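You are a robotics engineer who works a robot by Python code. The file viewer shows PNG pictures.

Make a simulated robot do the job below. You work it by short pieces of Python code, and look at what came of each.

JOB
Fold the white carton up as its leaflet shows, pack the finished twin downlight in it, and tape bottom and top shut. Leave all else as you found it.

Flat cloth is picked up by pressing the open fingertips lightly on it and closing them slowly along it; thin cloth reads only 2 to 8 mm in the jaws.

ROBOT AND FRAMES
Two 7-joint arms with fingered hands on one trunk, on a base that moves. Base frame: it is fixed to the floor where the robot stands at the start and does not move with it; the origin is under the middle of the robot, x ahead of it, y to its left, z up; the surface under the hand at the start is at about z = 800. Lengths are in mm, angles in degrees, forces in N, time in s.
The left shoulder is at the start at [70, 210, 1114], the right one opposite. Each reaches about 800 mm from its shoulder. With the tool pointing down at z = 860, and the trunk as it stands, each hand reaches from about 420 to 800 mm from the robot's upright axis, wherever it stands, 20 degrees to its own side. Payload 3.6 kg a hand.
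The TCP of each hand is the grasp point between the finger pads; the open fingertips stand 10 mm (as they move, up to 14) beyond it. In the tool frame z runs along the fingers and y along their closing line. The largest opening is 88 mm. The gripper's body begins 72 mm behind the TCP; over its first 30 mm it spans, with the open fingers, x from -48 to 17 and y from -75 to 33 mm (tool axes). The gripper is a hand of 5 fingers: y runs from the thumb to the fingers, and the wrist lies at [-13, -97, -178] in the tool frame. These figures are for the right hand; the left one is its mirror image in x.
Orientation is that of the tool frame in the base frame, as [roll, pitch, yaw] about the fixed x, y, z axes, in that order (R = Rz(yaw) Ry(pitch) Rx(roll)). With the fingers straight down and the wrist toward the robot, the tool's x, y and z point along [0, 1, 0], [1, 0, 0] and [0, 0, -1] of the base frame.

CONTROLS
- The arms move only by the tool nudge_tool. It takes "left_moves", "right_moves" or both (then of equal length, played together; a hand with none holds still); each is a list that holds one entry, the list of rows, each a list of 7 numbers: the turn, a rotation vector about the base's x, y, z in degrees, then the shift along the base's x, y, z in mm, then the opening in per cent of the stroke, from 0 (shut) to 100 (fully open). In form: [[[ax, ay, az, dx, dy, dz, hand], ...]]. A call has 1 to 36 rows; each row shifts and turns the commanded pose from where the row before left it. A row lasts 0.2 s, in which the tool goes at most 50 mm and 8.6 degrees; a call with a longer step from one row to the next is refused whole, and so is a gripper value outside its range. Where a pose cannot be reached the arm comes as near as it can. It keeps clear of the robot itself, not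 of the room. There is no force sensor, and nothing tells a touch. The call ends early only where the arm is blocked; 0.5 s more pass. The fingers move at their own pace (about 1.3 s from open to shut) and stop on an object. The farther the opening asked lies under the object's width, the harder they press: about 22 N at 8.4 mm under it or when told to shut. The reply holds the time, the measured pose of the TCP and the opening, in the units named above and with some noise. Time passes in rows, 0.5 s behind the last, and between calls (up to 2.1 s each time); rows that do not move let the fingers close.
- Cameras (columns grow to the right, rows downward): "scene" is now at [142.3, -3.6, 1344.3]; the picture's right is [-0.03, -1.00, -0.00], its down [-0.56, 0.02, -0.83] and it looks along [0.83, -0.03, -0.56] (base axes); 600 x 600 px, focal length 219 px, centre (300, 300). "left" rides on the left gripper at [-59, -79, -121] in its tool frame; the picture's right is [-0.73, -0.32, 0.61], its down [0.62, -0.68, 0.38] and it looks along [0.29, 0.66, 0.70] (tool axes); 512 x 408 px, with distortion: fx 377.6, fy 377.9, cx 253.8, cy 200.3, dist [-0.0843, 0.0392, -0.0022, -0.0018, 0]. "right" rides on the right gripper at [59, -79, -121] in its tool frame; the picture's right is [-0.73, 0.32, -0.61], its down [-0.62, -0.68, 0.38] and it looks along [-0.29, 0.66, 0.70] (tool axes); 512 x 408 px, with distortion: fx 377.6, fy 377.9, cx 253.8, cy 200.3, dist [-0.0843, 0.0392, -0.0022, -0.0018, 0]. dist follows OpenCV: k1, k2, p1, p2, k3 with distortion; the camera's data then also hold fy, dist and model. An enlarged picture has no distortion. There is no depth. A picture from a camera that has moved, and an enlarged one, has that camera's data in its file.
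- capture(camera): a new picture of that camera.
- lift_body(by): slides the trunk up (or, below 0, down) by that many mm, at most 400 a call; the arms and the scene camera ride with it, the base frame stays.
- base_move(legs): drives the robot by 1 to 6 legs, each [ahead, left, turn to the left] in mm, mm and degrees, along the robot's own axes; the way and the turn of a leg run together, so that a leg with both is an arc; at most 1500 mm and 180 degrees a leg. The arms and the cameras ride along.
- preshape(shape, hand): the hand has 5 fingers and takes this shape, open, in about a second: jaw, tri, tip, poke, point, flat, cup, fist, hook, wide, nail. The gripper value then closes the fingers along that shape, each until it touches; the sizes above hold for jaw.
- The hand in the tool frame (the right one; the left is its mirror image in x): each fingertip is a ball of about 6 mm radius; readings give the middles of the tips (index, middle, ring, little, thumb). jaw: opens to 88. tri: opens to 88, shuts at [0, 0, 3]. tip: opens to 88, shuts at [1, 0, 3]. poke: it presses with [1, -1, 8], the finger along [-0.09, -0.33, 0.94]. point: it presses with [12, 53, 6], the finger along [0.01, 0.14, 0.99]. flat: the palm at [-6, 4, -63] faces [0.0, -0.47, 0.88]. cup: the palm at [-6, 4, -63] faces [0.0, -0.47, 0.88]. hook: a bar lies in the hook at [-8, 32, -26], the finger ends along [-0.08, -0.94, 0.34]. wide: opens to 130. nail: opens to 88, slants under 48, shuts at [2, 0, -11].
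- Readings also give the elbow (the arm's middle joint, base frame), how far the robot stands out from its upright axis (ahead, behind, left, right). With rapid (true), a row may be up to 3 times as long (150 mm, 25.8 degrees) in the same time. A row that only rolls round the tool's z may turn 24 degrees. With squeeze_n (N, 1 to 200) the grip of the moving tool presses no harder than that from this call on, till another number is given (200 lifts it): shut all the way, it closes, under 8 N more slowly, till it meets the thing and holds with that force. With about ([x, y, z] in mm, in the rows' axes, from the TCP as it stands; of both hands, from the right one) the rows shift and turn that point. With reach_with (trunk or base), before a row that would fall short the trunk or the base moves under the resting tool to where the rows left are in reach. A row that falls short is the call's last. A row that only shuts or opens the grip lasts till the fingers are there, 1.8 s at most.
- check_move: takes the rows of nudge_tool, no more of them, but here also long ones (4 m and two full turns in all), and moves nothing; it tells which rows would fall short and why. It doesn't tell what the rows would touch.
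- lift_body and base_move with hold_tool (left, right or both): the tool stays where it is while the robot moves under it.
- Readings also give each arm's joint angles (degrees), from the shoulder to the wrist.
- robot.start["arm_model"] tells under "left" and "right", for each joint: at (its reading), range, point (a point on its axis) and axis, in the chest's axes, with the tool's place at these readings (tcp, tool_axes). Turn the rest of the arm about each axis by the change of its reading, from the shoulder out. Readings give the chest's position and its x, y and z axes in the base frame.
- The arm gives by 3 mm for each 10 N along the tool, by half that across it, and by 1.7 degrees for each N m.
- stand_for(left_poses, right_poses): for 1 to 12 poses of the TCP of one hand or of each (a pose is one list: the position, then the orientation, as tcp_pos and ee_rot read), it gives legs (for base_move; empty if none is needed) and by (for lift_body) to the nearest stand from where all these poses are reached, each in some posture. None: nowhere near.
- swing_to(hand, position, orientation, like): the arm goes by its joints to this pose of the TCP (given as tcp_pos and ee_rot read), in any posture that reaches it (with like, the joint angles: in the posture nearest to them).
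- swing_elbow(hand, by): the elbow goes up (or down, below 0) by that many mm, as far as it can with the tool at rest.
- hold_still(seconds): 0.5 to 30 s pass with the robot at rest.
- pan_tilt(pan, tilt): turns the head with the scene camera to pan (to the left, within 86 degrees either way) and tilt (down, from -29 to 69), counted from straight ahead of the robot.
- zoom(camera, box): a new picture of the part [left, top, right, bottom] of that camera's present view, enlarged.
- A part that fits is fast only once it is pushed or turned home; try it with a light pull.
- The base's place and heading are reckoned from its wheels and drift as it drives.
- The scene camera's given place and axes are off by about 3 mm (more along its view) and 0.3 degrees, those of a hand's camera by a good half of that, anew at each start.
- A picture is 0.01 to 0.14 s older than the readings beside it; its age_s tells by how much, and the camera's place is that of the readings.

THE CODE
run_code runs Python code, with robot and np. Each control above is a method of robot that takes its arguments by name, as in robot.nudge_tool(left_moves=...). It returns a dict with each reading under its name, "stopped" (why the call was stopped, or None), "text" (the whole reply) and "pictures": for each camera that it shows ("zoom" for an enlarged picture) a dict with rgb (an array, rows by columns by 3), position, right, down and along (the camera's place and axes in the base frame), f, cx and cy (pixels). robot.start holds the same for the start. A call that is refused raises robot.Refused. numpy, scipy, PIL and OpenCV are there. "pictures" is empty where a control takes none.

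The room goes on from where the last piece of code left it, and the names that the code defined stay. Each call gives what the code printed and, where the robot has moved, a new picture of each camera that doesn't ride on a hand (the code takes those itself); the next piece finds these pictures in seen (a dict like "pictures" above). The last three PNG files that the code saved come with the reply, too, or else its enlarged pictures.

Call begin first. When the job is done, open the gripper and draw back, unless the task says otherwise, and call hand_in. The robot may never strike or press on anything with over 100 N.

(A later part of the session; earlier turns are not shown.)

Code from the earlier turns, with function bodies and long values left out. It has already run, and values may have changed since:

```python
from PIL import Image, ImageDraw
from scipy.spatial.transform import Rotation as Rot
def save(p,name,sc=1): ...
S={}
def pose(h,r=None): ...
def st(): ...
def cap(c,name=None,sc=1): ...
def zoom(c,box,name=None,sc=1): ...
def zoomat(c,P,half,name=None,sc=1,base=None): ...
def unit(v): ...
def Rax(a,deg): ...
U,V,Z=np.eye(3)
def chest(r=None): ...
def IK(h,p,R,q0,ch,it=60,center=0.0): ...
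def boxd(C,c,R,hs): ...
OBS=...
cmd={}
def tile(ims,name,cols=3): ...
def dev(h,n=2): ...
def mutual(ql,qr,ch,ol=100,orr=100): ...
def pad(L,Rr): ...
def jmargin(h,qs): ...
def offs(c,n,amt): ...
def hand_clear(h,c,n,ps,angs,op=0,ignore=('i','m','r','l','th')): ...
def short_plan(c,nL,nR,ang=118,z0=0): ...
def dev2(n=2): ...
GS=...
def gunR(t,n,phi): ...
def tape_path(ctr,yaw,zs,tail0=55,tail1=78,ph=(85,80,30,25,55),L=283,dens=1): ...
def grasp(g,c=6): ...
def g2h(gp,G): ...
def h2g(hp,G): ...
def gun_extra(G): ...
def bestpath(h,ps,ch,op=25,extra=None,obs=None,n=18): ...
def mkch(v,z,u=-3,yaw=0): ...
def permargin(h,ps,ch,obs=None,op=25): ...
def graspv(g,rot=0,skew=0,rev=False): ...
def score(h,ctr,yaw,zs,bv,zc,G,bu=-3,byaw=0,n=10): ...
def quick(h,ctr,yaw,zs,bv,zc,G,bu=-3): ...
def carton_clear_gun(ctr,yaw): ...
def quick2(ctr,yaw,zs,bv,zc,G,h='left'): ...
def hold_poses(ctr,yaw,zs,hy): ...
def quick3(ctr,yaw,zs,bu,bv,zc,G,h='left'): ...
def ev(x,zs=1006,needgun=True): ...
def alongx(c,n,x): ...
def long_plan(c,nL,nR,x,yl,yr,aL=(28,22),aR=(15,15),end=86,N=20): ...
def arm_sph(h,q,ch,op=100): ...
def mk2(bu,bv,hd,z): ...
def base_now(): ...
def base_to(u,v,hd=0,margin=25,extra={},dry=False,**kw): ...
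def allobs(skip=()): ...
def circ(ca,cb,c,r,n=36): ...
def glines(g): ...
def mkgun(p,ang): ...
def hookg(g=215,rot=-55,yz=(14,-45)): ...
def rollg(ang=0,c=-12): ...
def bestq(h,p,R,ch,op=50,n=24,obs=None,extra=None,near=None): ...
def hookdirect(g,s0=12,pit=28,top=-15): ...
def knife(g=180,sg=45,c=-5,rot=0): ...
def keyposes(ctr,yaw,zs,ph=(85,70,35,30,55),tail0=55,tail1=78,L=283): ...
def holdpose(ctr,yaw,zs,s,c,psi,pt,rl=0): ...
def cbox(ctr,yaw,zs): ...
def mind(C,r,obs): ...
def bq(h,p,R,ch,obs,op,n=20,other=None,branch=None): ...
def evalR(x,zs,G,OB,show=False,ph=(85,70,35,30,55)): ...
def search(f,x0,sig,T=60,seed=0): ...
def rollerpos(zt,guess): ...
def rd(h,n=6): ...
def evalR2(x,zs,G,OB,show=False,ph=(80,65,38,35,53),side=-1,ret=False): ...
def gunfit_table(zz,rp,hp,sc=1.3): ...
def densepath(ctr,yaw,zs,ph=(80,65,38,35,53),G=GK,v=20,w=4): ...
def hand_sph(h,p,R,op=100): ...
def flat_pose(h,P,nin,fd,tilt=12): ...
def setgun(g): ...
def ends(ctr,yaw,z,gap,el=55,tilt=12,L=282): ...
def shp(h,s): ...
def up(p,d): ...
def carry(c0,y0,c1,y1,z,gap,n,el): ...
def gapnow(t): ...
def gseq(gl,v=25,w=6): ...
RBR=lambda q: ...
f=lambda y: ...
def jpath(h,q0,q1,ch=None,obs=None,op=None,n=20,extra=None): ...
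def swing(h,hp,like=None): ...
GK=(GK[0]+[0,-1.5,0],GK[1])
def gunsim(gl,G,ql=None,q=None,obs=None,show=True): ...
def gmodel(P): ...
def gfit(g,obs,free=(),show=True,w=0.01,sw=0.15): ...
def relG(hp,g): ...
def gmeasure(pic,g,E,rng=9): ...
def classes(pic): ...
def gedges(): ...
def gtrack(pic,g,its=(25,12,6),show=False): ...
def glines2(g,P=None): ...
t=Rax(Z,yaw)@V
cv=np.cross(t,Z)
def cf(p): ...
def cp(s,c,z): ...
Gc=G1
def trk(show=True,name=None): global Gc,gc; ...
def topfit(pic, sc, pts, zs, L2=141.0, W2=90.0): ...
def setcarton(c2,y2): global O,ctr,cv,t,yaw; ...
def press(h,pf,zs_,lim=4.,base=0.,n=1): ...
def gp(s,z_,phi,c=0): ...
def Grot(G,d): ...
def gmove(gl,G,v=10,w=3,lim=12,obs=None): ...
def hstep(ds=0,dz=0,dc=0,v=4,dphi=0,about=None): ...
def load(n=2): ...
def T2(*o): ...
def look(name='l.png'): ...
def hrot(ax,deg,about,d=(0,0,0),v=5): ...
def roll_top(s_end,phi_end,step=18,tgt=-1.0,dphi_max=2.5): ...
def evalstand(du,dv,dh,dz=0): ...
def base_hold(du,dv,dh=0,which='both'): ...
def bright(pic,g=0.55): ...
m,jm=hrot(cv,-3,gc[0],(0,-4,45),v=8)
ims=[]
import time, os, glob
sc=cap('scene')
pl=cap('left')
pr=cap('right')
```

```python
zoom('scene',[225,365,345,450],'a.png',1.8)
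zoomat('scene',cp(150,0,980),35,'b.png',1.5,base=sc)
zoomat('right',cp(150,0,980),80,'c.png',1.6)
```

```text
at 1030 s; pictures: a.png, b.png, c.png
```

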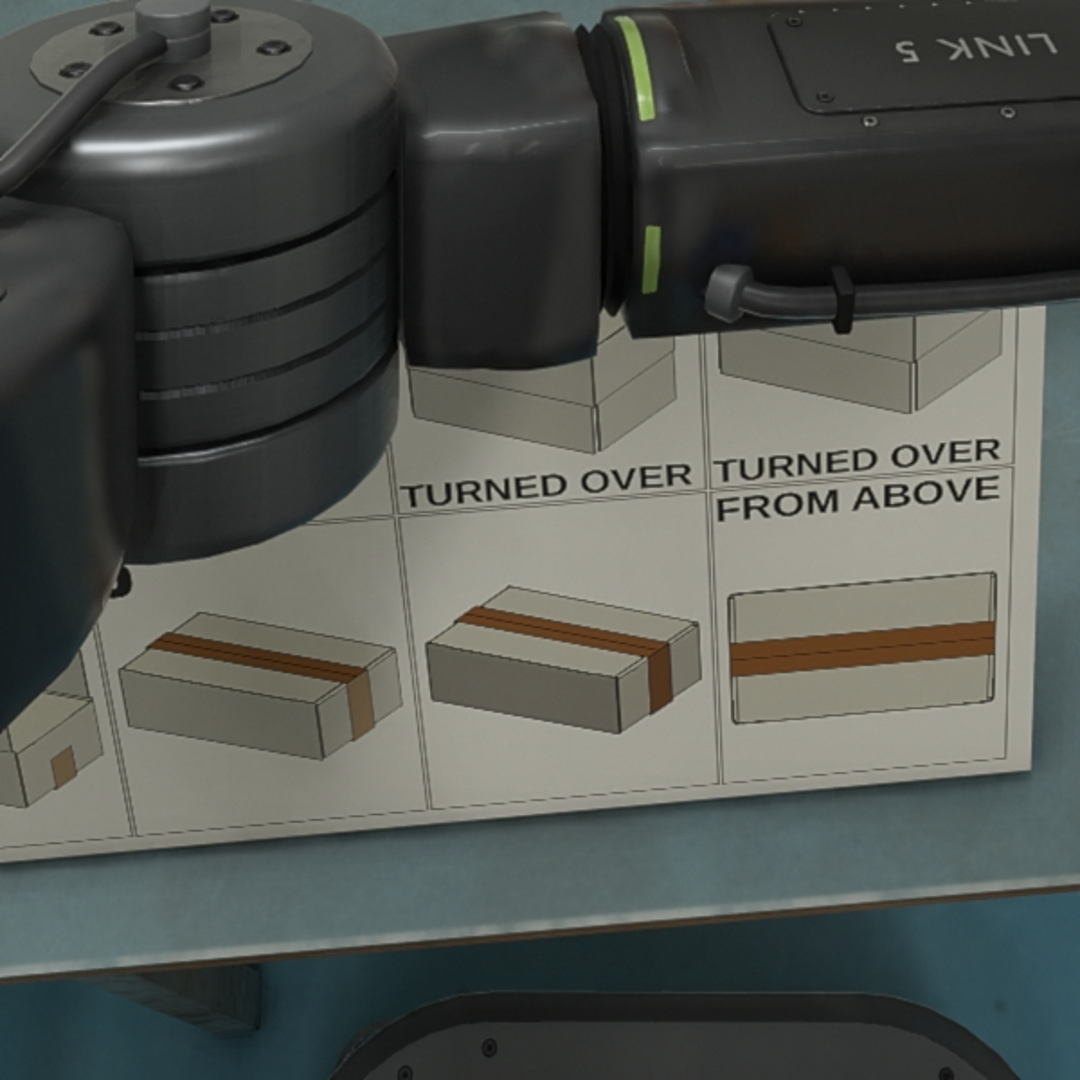

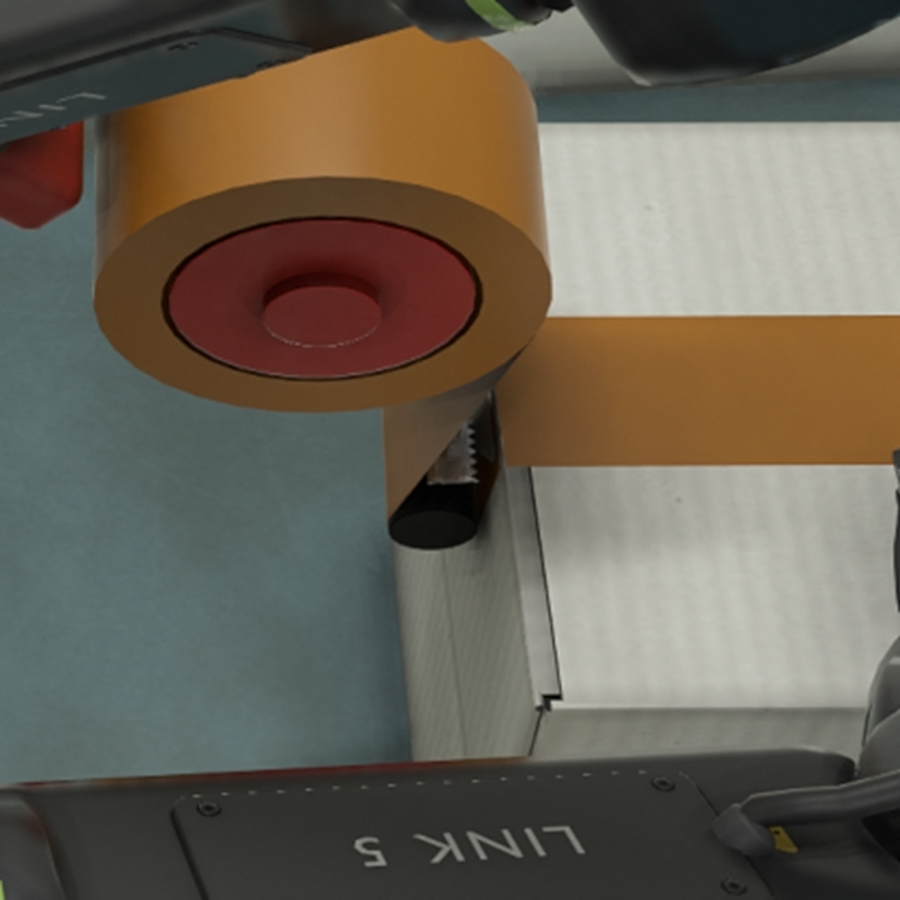

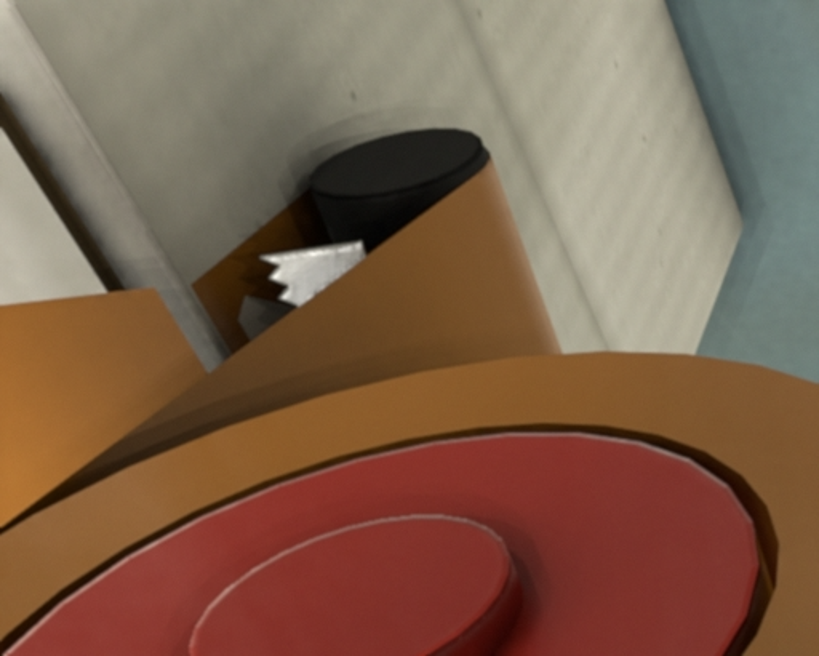

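```python
src='''
def cpinch(st_,ct,zt,si,ci,zi,rho):
    Tt=cp(st_,ct,zt);Ti=cp(si,ci,zi);d=Ti-Tt;L=np.linalg.norm(d);o=np.sqrt(L*L-25)/2;e=d/L
    z0=unit(cv-(cv@e)*e);z1=np.cross(e,z0)
    if z1[2]>0: z1=-z1
    z=np.cos(np.radians(rho))*z0+np.sin(np.radians(rho))*z1
    x=np.cross(e,z);R0=np.stack([x,e,z],1);R=R0@Rax(Z,-np.degrees(np.arctan2(5,2*o)))
    return (Tt-R@np.array([0,-o,1.]),R),(2*o-12)/88*100
'''
open('lib13.py','w').write(src);exec(src)
trk();print(cf(cmd['right'][0]),cf(pose('right')[0]))
g=gp(153.5,975,35,4);hr=g2h(g,Grot(GK,12));print(cf(hr[0]),relG(hr,g)[0].round(1),Gc[0].round(1))
print(np.degrees(Rot.from_matrix(GK[1]@Grot(GK,12)[1].T).as_rotvec()))
ch0=chest();b0,h0=base_now()
def chat(du,dv,dh,dz=0):
    Q=Rax(Z,dh);return np.r_[b0+[du,dv],0]+Q@(ch0[0]-np.r_[b0,0])+dz*Z,Q@ch0[1]
ob=allobs()
for rho in(15,30,45):
  for zi in(985,950):
    hp,op=cpinch(110,-28,1011,171,-10,zi,rho);C,r,n=hand_sph('left',*hp,op)
    print(rho,zi,round(op),cf(C[[0,1,2,3,4]]).round().tolist(),sorted([(round(float((boxd(C[i:i+1],*o)-r[i]).min())),n[i],k) for i in range(5,len(n)) for k,o in ob.items()])[:3],'wrist',C[21].round())
```

```text
turn [-8.1  1.2 22.2] pinch [ 2.6  4.9 -0.2] | roller [161.6  10.1 967.6] phi 42.5 axis t,z [-3.1  7. ] | [34, 7, 0, 11, 10, 0.3] 11.9 [14, 14, 8, 10, -16]
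[ 272.3   -4.7 1110.2] [ 270.9   -4.5 1108.7]
[ 281.5    1.  1106.5] [180.3  34.3  -3. ] [176.4  30.9  -3.2]
[ 0. -0. 12.]
15 985 64 [[171.0, -9.0, 985.0], [165.0, -12.0, 972.0], [161.0, -18.0, 960.0], [160.0, -34.0, 951.0], [110.0, -28.0, 1011.0]] [(-9, 'flange', 'leaflet'), (-6, 'thIP', 'cADb'), (-2, 'thMCP', 'cADb')] wrist [ 313.  -90. 1052.]
15 950 86 [[171.0, -9.0, 950.0], [161.0, -12.0, 940.0], [152.0, -18.0, 931.0], [148.0, -34.0, 923.0], [110.0, -28.0, 1011.0]] [(-13, 'wrist', 'leaflet'), (-11, 'thMCP', 'cADb'), (-8, 'flange', 'leaflet')] wrist [ 317.  -77. 1049.]
30 985 64 [[171.0, -9.0, 984.0], [167.0, -15.0, 973.0], [164.0, -25.0, 962.0], [165.0, -42.0, 957.0], [110.0, -28.0, 1011.0]] [(-20, 'flange', 'leaflet'), (-9, 'thIP', 'cADb'), (-1, 'wrist', 'leaflet')] wrist [ 329.  -78. 1094.]
30 950 86 [[171.0, -9.0, 950.0], [162.0, -15.0, 940.0], [155.0, -25.0, 932.0], [154.0, -42.0, 927.0], [110.0, -28.0, 1011.0]] [(-16, 'flange', 'leaflet'), (-15, 'wrist', 'leaflet'), (-6, 'thMCP', 'cADb')] wrist [ 333.  -49. 1082.]
45 985 64 [[171.0, -9.0, 984.0], [168.0, -18.0, 974.0], [167.0, -30.0, 966.0], [171.0, -48.0, 965.0], [110.0, -28.0, 1011.0]] [(-7, 'thIP', 'cADb'), (-4, 'flange', 'leaflet'), (12, 'thMCP', 'cADb')] wrist [ 355.  -71. 1132.]
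45 950 86 [[170.0, -9.0, 950.0], [164.0, -18.0, 941.0], [159.0, -30.0, 935.0], [162.0, -48.0, 932.0], [110.0, -28.0, 1011.0]] [(-8, 'flange', 'leaflet'), (-8, 'wrist', 'leaflet'), (-7, 'thIP', 'cADb')] wrist [ 361.  -27. 1113.]
at 1030 s; pictures: none, as the robot has not moved
```

```python
G12=Grot(GK,12)
ob=allobs()
def evp(x,show=False,ret=False):
    st_,ct,rho,phi,du,dv,dh,dz=x;ch=chat(du,dv,dh,dz);out=[];Q={}
    out.append((1402-ch[0][2]+40,'trunk'));out.append((135-st_+25,'s'));out.append((-ct-12+25,'c'));out.append((ct+80+25,'c'));out.append((42-phi+25,'phi'))
    qr=np.array(S['right_joint angles'],float)
    for k,zi in enumerate((985,950)):
        g=gp(153.5,zi,phi,3);hr=g2h(g,G12);qr,e,a=IK('right',*hr,qr,ch)
        if e>3 or a>1: out.append((-e-a,'rik'))
        out.append((2.5*jmargin('right',[qr])[0]+10,'rj'))
        Cr,rr_,nr=arm_sph('right',qr,ch,15);d=mind(Cr,rr_,ob);out.append((d[0],'r-'+d[1]))
        Cg=g[0]+GS[2:,:3]@g[1].T;Co=np.vstack([Cr,Cg]);ro=np.r_[rr_,GS[2:,3]];no=nr+['gun']*len(Cg)
        hp,op=cpinch(st_,ct,1011,171,-12,zi,rho);out.append((96-op+25,'op'))
        C,r,n=hand_sph('left',*hp,op);I=[i for i in range(len(n)) if n[i] not in('i','m','r','l','th','thIP')]
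        for i in I:
            d=mind(C[i:i+1],r[i:i+1],ob);out.append((d[0]+(15 if d[1][0]=='c' else 0),n[i]+'-'+d[1]))
        D=np.linalg.norm(C[I][:,None]-Co[None],axis=2)-r[I][:,None]-ro[None];a_,b_=np.unravel_index(D.argmin(),D.shape);out.append((D.min()+8,n[I[a_]]+'~'+no[b_]))
        if min(out)[0]<-25 and not show: return min(out)[0]-30,min(out)
        b=bq('left',*hp,ch,ob,op,n=10,other=None);
        if b[2] is None: return -99,'lik'
        D=np.linalg.norm(b[3][21:,None]-Co[None],axis=2)-b[4][21:,None]-ro[None];out.append((D.min(),'larm~r'));out.append((b[0],'L-'+b[1]));Q[k]=(b[2],qr)
        if show: print(zi,round(op),b[2].round().tolist(),qr.round().tolist())
    v=np.array([o[0] for o in out]);m=v.min()
    if show: print([(round(a),b) for a,b in sorted(out)[:10]])
    if ret: return Q
    return m-6*np.log(np.exp(-(v-m)/6).sum()),min(out)
for seed,x0 in enumerate(([110,-28,55,32,0,60,0,0],[110,-50,50,28,0,120,-10,0])):
    x,fx,n=search(evp,x0,[8,10,8,4,25,30,5,15],T=25,seed=seed);print(x.round(1),fx,n);evp(x,True)
```

```text
[111.6 -50.9  65.1  51.2 -77.4  64.2  -0.5 -45.5] (np.float64(-4.634378035938864), (np.float64(2.0068755544710655), 'larm~r')) 618
985 72 [66.0, -18.0, -91.0, 42.0, -145.0, 67.0, -26.0] [101.0, 16.0, -113.0, 83.0, -112.0, 64.0, 135.0]
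950 93 [65.0, -8.0, -96.0, 52.0, -139.0, 50.0, -9.0] [97.0, 15.0, -115.0, 82.0, -115.0, 61.0, 137.0]
[(2, 'larm~r'), (6, 'flange-leaflet'), (7, 'wrist-leaflet'), (8, 'larm~r'), (10, 'wrist~cam'), (12, 'L-j2'), (16, 'phi'), (18, 'flange-leaflet'), (23, 'L-leaflet'), (25, 'thMCP-cADb')]
[105.4 -51.   57.   26.9 -27.4 112.4  -6.4  16.6] (np.float64(-15.253772799951738), (np.float64(-8.82151420157605), 'larm~r')) 783
985 78 [55.0, -23.0, -93.0, 34.0, -161.0, 66.0, -9.0] [88.0, -9.0, -126.0, 68.0, -121.0, 74.0, 138.0]
950 97 [55.0, -14.0, -97.0, 45.0, -160.0, 52.0, 11.0] [83.0, -11.0, -128.0, 62.0, -123.0, 71.0, 138.0]
[(-9, 'larm~r'), (-8, 'flange-leaflet'), (-4, 'wrist-leaflet'), (0, 'L-j2'), (3, 'flange-leaflet'), (8, 'larm~r'), (10, 'L-j5'), (14, 'heel-leaflet'), (19, 'heel-leaflet'), (21, 'thMCP-cADb')]
at 1030 s; pictures: none, as the robot has not moved
```

```python
for du,dv,dh in((0,0,0),(0,40,0),(-30,50,0),(-30,80,-4)):
    ch=chat(du,dv,dh);q=np.array(S['right_joint angles'],float);ql,e,a=IK('left',*cmd['left'],np.array(S['left_joint angles'],float),ch);print(du,dv,dh,'left',ql.round().tolist(),round(e),jmargin('left',[ql]))
    for z_,phi in((965,40),(935,40),(935,50),(935,60),(945,70)):
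        g=gp(155,z_,phi,3);hr=g2h(g,Grot(GK,14));q,e,a=IK('right',*hr,q,ch)
        C,r,n=arm_sph('right',q,ch,15);Cl,rl,nl=arm_sph('left',ql,ch,0)
        print('   ',z_,phi,q.round().tolist(),round(e),jmargin('right',[q]),mutual(ql,q,ch,0,15),mind(C,r,OBS))
```

```text
0 0 0 left [46.0, -14.0, -91.0, 64.0, -15.0, -59.0, 87.0] 0 (9, 2)
    965 40 [92.0, -5.0, -120.0, 80.0, -118.0, 77.0, 150.0] 0 (4, 6) (35, 'fa1', 'cam') (106.07848733702905, 'leaflet')
    935 40 [89.0, -6.0, -122.0, 77.0, -121.0, 75.0, 151.0] 0 (6, 6) (27, 'fa1', 'cam') (86.06483749243124, 'leaflet')
    935 50 [93.0, 5.0, -119.0, 90.0, -123.0, 69.0, 157.0] 0 (12, 6) (28, 'fa2', 'cam') (103.12477446083506, 'leaflet')
    935 60 [95.0, 16.0, -118.0, 99.0, -127.0, 61.0, 160.0] 0 (12, 7) (31, 'fa3', 'cam') (111.9706559980969, 'leaflet')
    945 70 [96.0, 28.0, -116.0, 107.0, -129.0, 53.0, 161.0] 0 (11, 7) (38, 'fa4', 'cam') (124.33167185926172, 'leaflet')
0 40 0 left [42.0, -22.0, -84.0, 52.0, -20.0, -54.0, 84.0] 14 (1, 2)
    965 40 [94.0, 2.0, -121.0, 87.0, -120.0, 75.0, 152.0] 0 (6, 6) (50, 'fa2', 'cam') (106.06721469137123, 'leaflet')
    935 40 [90.0, 0.0, -123.0, 84.0, -123.0, 73.0, 153.0] 0 (8, 6) (40, 'fa2', 'cam') (86.06491420108831, 'leaflet')
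    935 50 [94.0, 11.0, -121.0, 95.0, -125.0, 67.0, 157.0] 0 (14, 6) (40, 'fa3', 'cam') (103.11865989068457, 'leaflet')
    935 60 [96.0, 23.0, -120.0, 103.0, -129.0, 59.0, 159.0] 0 (13, 7) (38, 'fa3', 'cam') (111.98086222978024, 'leaflet')
    945 70 [98.0, 35.0, -118.0, 109.0, -129.0, 50.0, 157.0] 0 (15, 7) (40, 'fa4', 'cam') (124.33334558295769, 'leaflet')
-30 50 0 left [46.0, -22.0, -90.0, 43.0, -12.0, -51.0, 85.0] 69 (1, 2)
    965 40 [93.0, 2.0, -121.0, 80.0, -120.0, 72.0, 146.0] 0 (9, 6) (57, 'fa2', 'cam') (106.0373384300383, 'leaflet')
    935 40 [89.0, 0.0, -123.0, 77.0, -122.0, 70.0, 147.0] 0 (11, 6) (47, 'fa2', 'cam') (86.06428639736376, 'leaflet')
    935 50 [93.0, 11.0, -121.0, 88.0, -124.0, 64.0, 151.0] 0 (17, 6) (46, 'fa3', 'cam') (103.1155623059525, 'leaflet')
    935 60 [95.0, 23.0, -119.0, 96.0, -126.0, 56.0, 152.0] 0 (20, 7) (49, 'fa4', 'cam') (111.97847675725671, 'leaflet')
    945 70 [97.0, 34.0, -117.0, 102.0, -125.0, 47.0, 150.0] 0 (22, 7) (57, 'wrist', 'cam') (124.32854678014814, 'leaflet')
-30 80 -4 left [40.0, -22.0, -65.0, 42.0, -33.0, -49.0, 78.0] 96 (1, 2)
    965 40 [93.0, 1.0, -121.0, 80.0, -120.0, 70.0, 143.0] 0 (11, 6) (49, 'fa3', 'cam') (106.0298465353498, 'leaflet')
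    935 40 [89.0, -0.0, -123.0, 77.0, -123.0, 68.0, 144.0] 0 (13, 6) (35, 'fa3', 'cam') (86.06395924217618, 'leaflet')
    935 50 [93.0, 11.0, -120.0, 87.0, -124.0, 61.0, 147.0] 0 (20, 6) (32, 'fa4', 'cam') (103.10565674504574, 'leaflet')
    935 60 [95.0, 22.0, -118.0, 94.0, -124.0, 53.0, 147.0] 0 (25, 7) (29, 'wrist', 'cam') (111.98159959648693, 'leaflet')
    945 70 [96.0, 32.0, -117.0, 99.0, -122.0, 44.0, 144.0] 0 (28, 7) (32, 'wrist', 'cam') (124.32477716447818, 'leaflet')
at 1030 s; pictures: none, as the robot has not moved
```

```python
print(hrot(cv,6,cmd['right'][0],d=(0,0,-8),v=4));trk()
print(hrot(cv,2,cmd['right'][0],d=(0,0,-12),v=4));trk()
zoomat('right',cp(150,0,970),80,'c.png',1.6)
zoomat('scene',cp(150,0,970),35,'b.png',1.5)
```

```text
((29, 'cam', 'fa1', 1), (2, 6))
turn [-6.2  0.9 18.6] pinch [2.1 3.4 0.4] | roller [166.3   6.5 953.7] phi 44.6 axis t,z [-2.9  5.1] | [34, 8, 0, 11, 12, 0.3] 11.9 [14, 14, 10, 10, -15]
 off right [-1.6 -2.4 -0.4] [-0.7 -0.3  0.1]
((26, 'cam', 'fa1', 2), (3, 6))
turn [-6.5  0.4 18.2] pinch [4.2 3.5 0.6] | roller [171.8   4.8 941. ] phi 46.3 axis t,z [-3.5  5.1] | [34, 8, 0, 11, 12, 0.32] 11.3 [15, 14, 10, 10, -15]
at 1032 s; pictures: scene, c.png, b.png
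```

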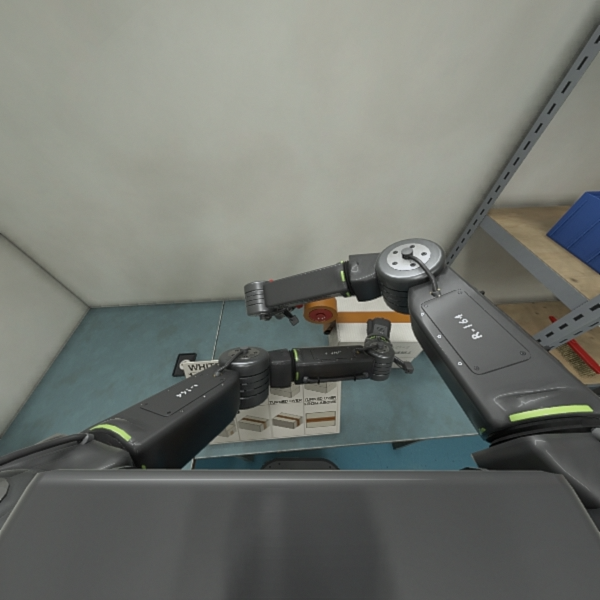

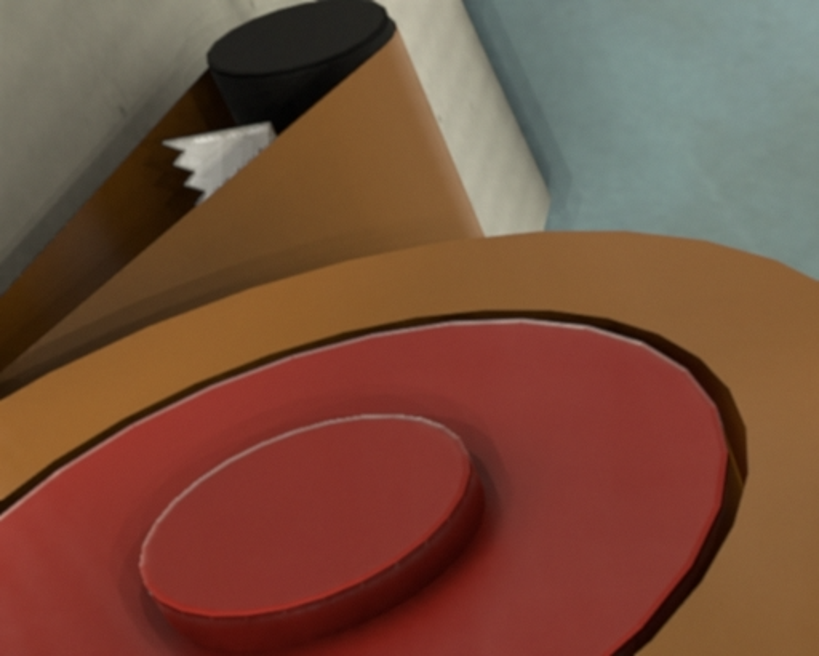

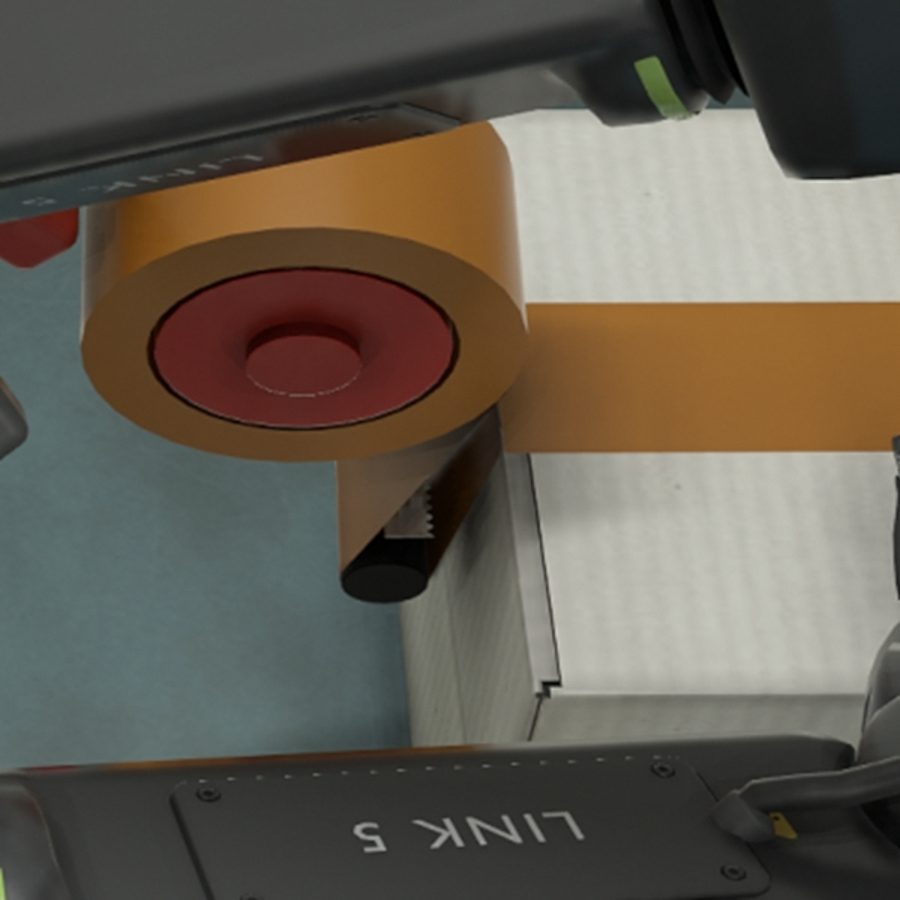

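```python
rol=gc[0]-7*t
print(hrot(cv,6,rol,d=(-4,0,-2),v=4));trk()
zoomat('right',gc[0],80,'a.png',1.6)
rol=gc[0]-7*t
print(hrot(cv,6,rol,d=(-2,0,0),v=4));trk()
zoomat('right',gc[0],80,'c.png',1.6)
zoomat('scene',cp(150,0,970),35,'b.png',1.5)
```

```text
((25, 'cam', 'fa2', 4), (3, 6))
turn [-6.2  0.9 18.3] pinch [1.3 3.9 1.5] | roller [166.7   5.4 938.7] phi 52.3 axis t,z [-3.7  4.4] | [34, 8, 0, 11, 12, 0.35] 11.4 [15, 13, 8, 10, -16]
((27, 'cam', 'fa2', 0), (7, 6))
turn [-6.3  0.3 19.7] pinch [0.8 3.  1.9] | roller [172.9   7.3 937.8] phi 60.2 axis t,z [-4.2  4. ] | [34, 8, 0, 11, 12, 0.24] 11.8 [15, 13, 8, 10, -16]
at 1036 s; pictures: scene, a.png, c.png, b.png
```

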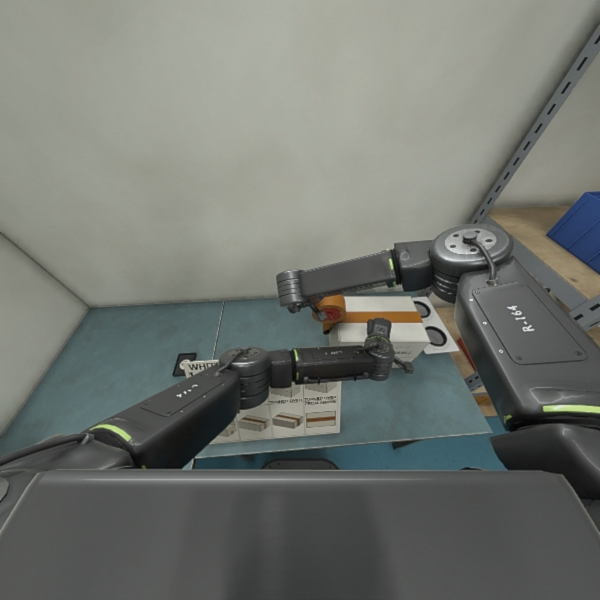

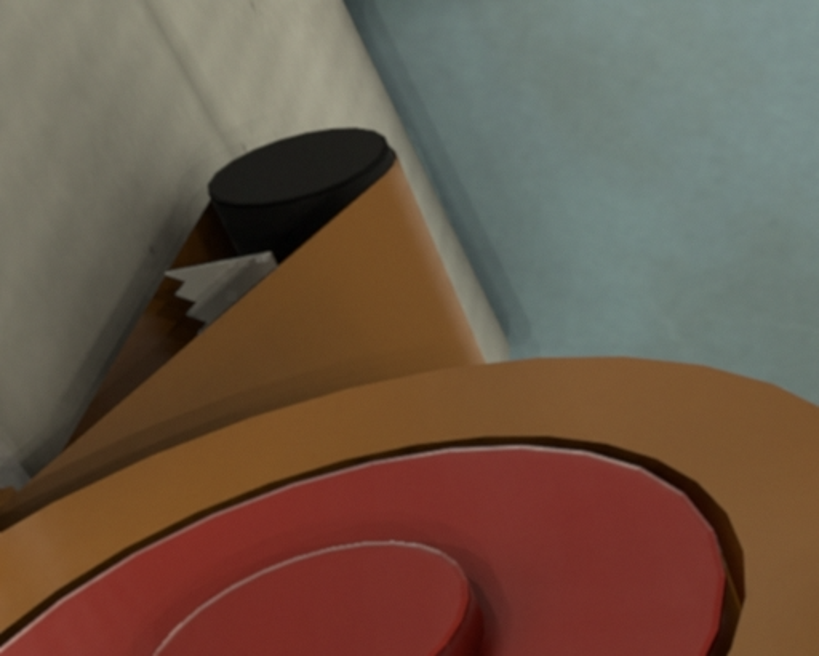

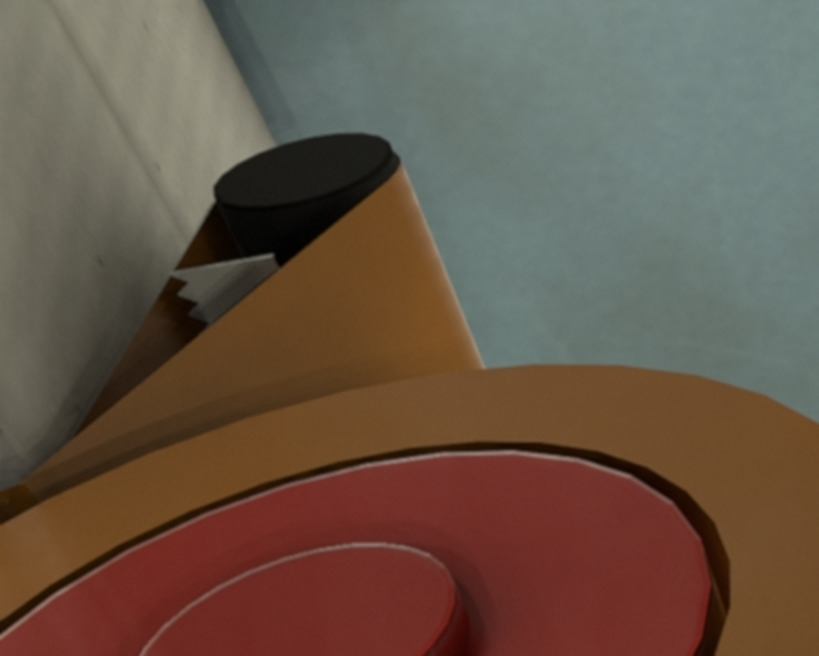

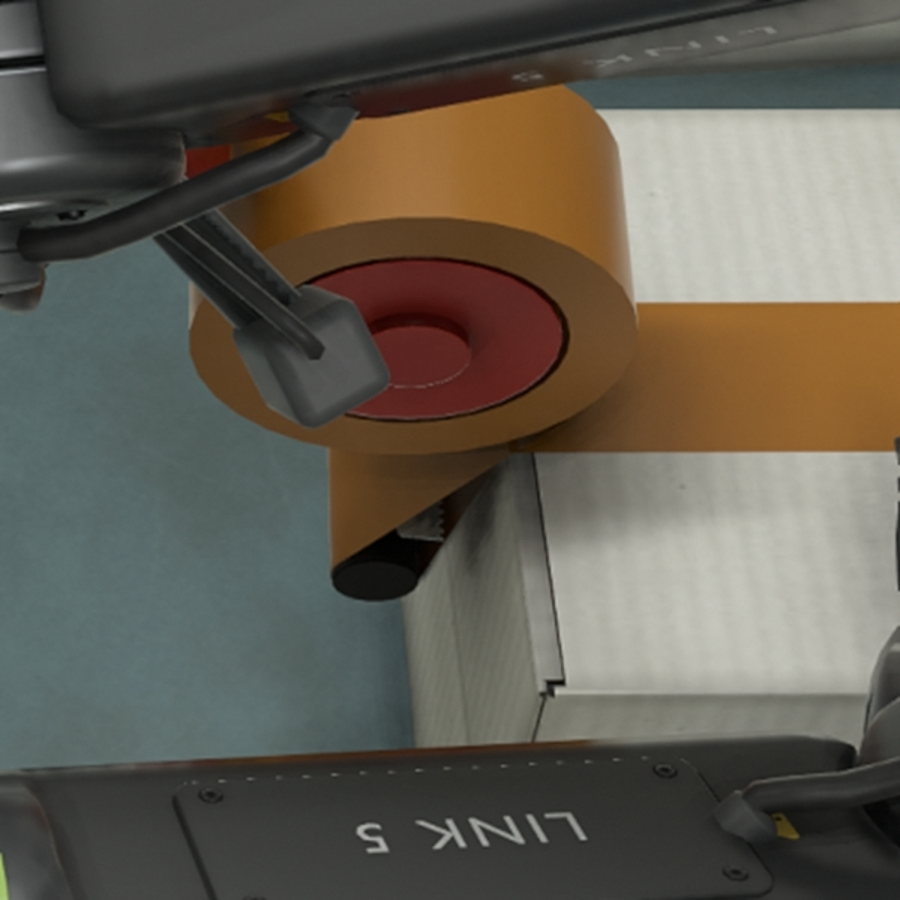

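```python
rol=gc[0]-7*t
print(hrot(cv,6,rol,d=(-4,0,5),v=4));trk()
zoomat('right',gc[0],80,'c.png',1.6)
zoomat('scene',cp(150,0,970),35,'b.png',1.5)
```

```text
off right [-1.   2.5  3.3] [-0.5 -0.5  0.4]
((31, 'cam', 'fa3', 0), (12, 6))
turn [-7.7  0.3 22.9] pinch [1.5 1.1 3.1] | roller [180.8  10.1 943.1] phi 69.1 axis t,z [-5.7  4.2] | [34, 7, 0, 11, 10, 0.29] 11.8 [15, 13, 8, 10, -16]
at 1037 s; pictures: scene, c.png, b.png
```

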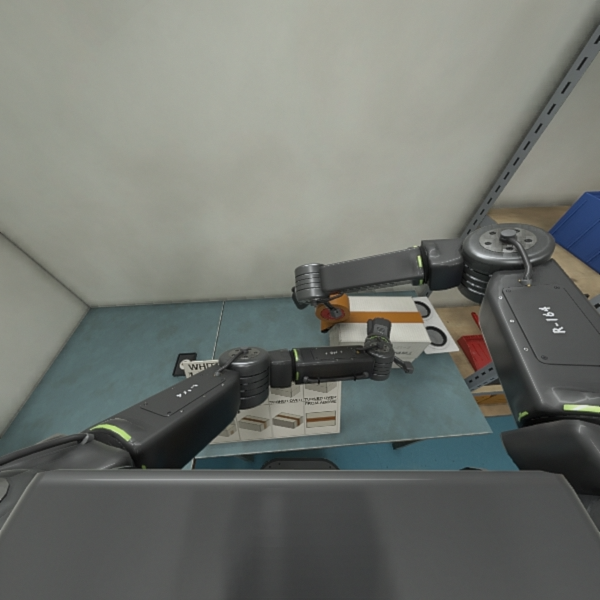

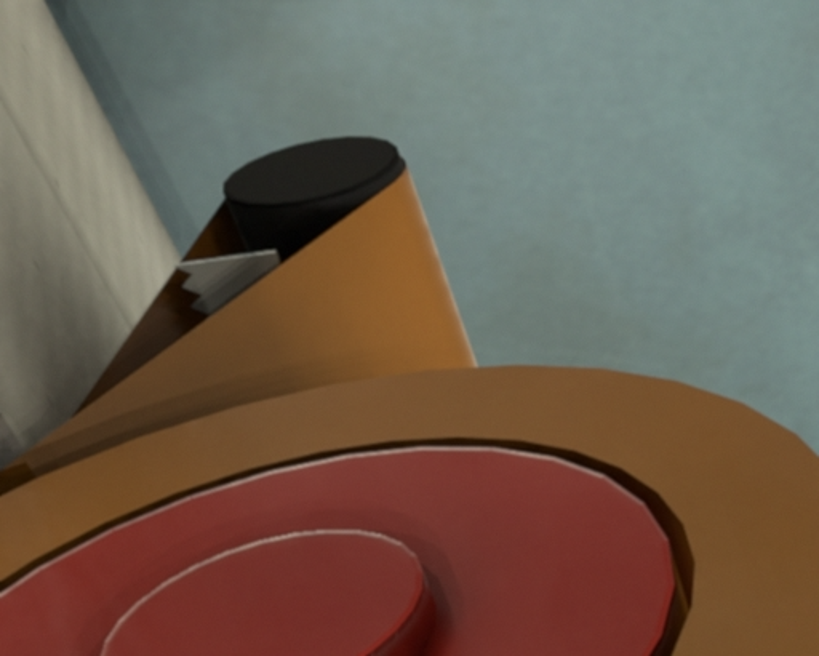

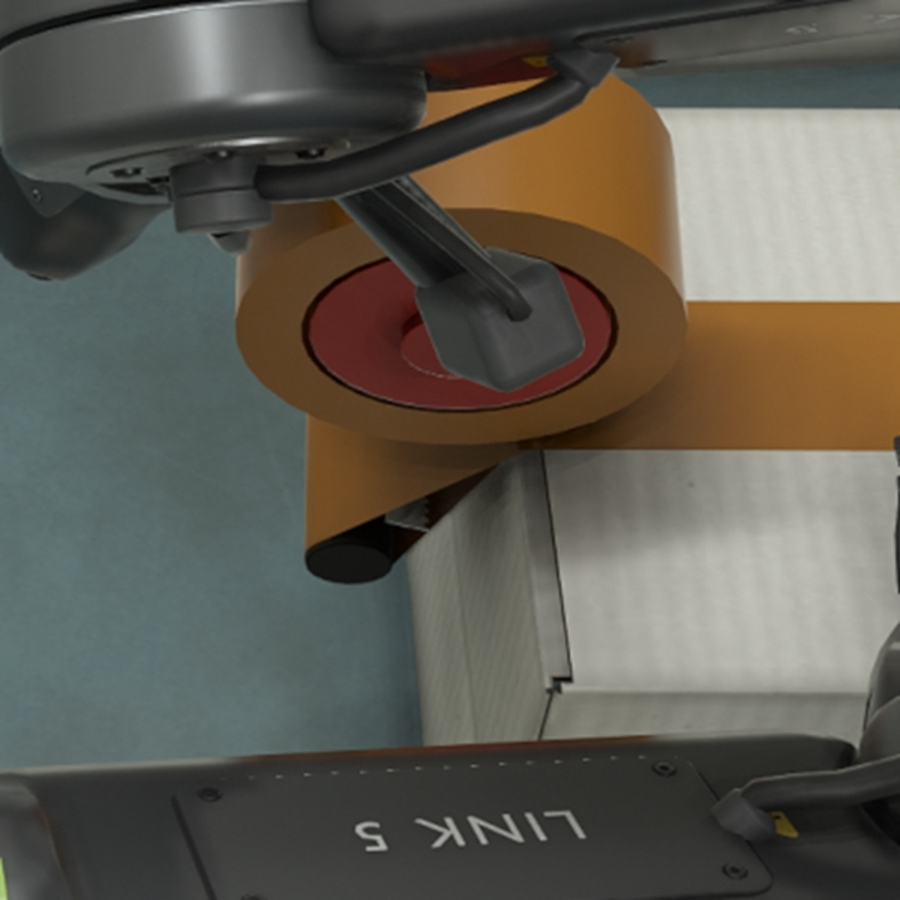

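```python
print(hrot(cv,0,cmd['right'][0],d=(0,0,12),v=3));trk()
print(dev('right'))
zoomat('right',gc[0],80,'c.png',1.6)
zoomat('scene',cp(150,0,970),35,'b.png',1.5)
```

```text
((35, 'cam', 'fa3', 0), (15, 6))
turn [-6.3  0.3 21. ] pinch [-0.8  3.4  1.8] | roller [170.8   6.9 950.9] phi 67.6 axis t,z [-4.9  3.2] | [34, 7, 0, 11, 12, 0.3] 11.4 [15, 12, 8, 10, -16]
(array([ 0.2,  1.6, -0.8]), array([-0. , -0.5, -0.1]))
at 1040 s; pictures: scene, c.png, b.png
```

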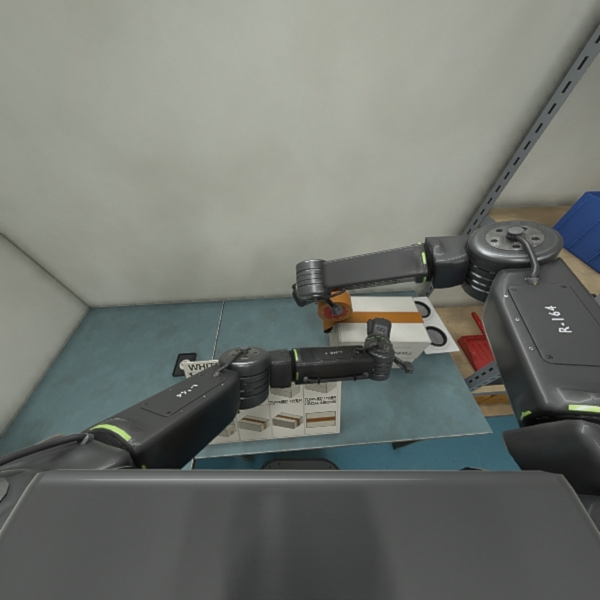

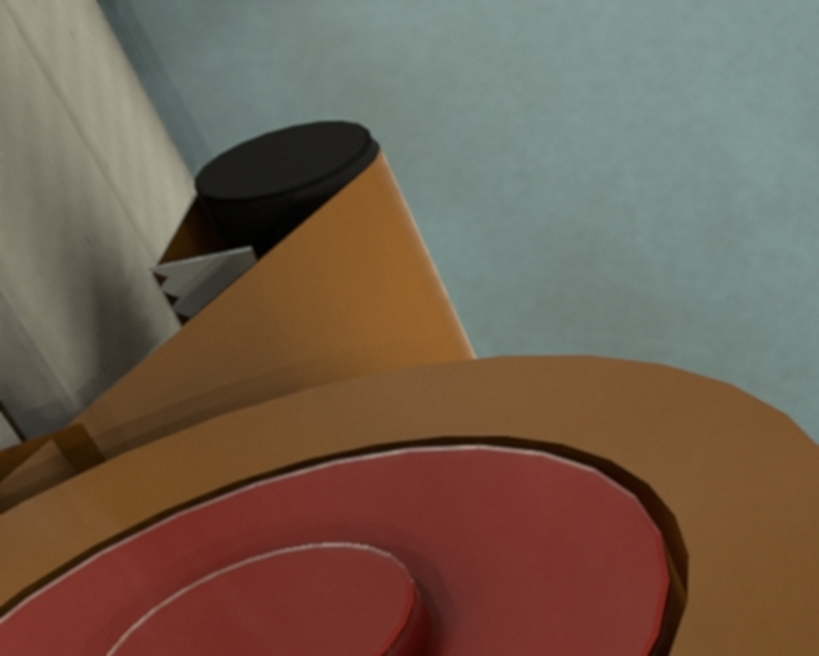

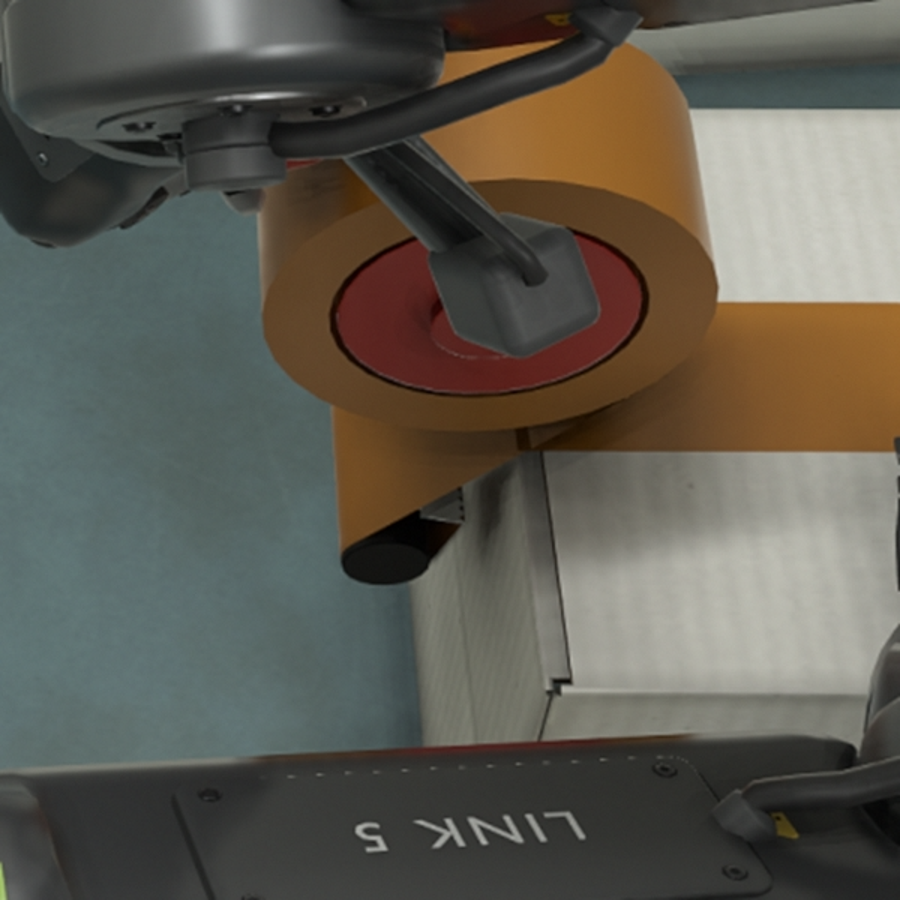

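```python
print(hrot(cv,0,cmd['right'][0],d=(25,0,25),v=8));
print(hrot(cv,0,cmd['right'][0],d=(10,0,55),v=12));trk()
zoomat('scene',cp(150,0,970),35,'b.png',1.5)
cap('right','c.png',1.6)
```

```text
((44, 'cam', 'fa3', 0), (12, 6))
 off right [-0.1 -3.3 -1. ] [-0.9 -0.1 -0.3]
((68, 'cam', 'fa2', 0), (9, 6))
turn [-6.8  0.5 20.9] pinch [0.2 1.1 2.8] | roller [ 201.7    8.8 1031.2] phi 66.7 axis t,z [-5.4  3.6] | [34, 7, 0, 11, 13, 0.19] 10.8 [16, 14, 9, 10, -16]
at 1043 s; pictures: scene, b.png, c.png
```

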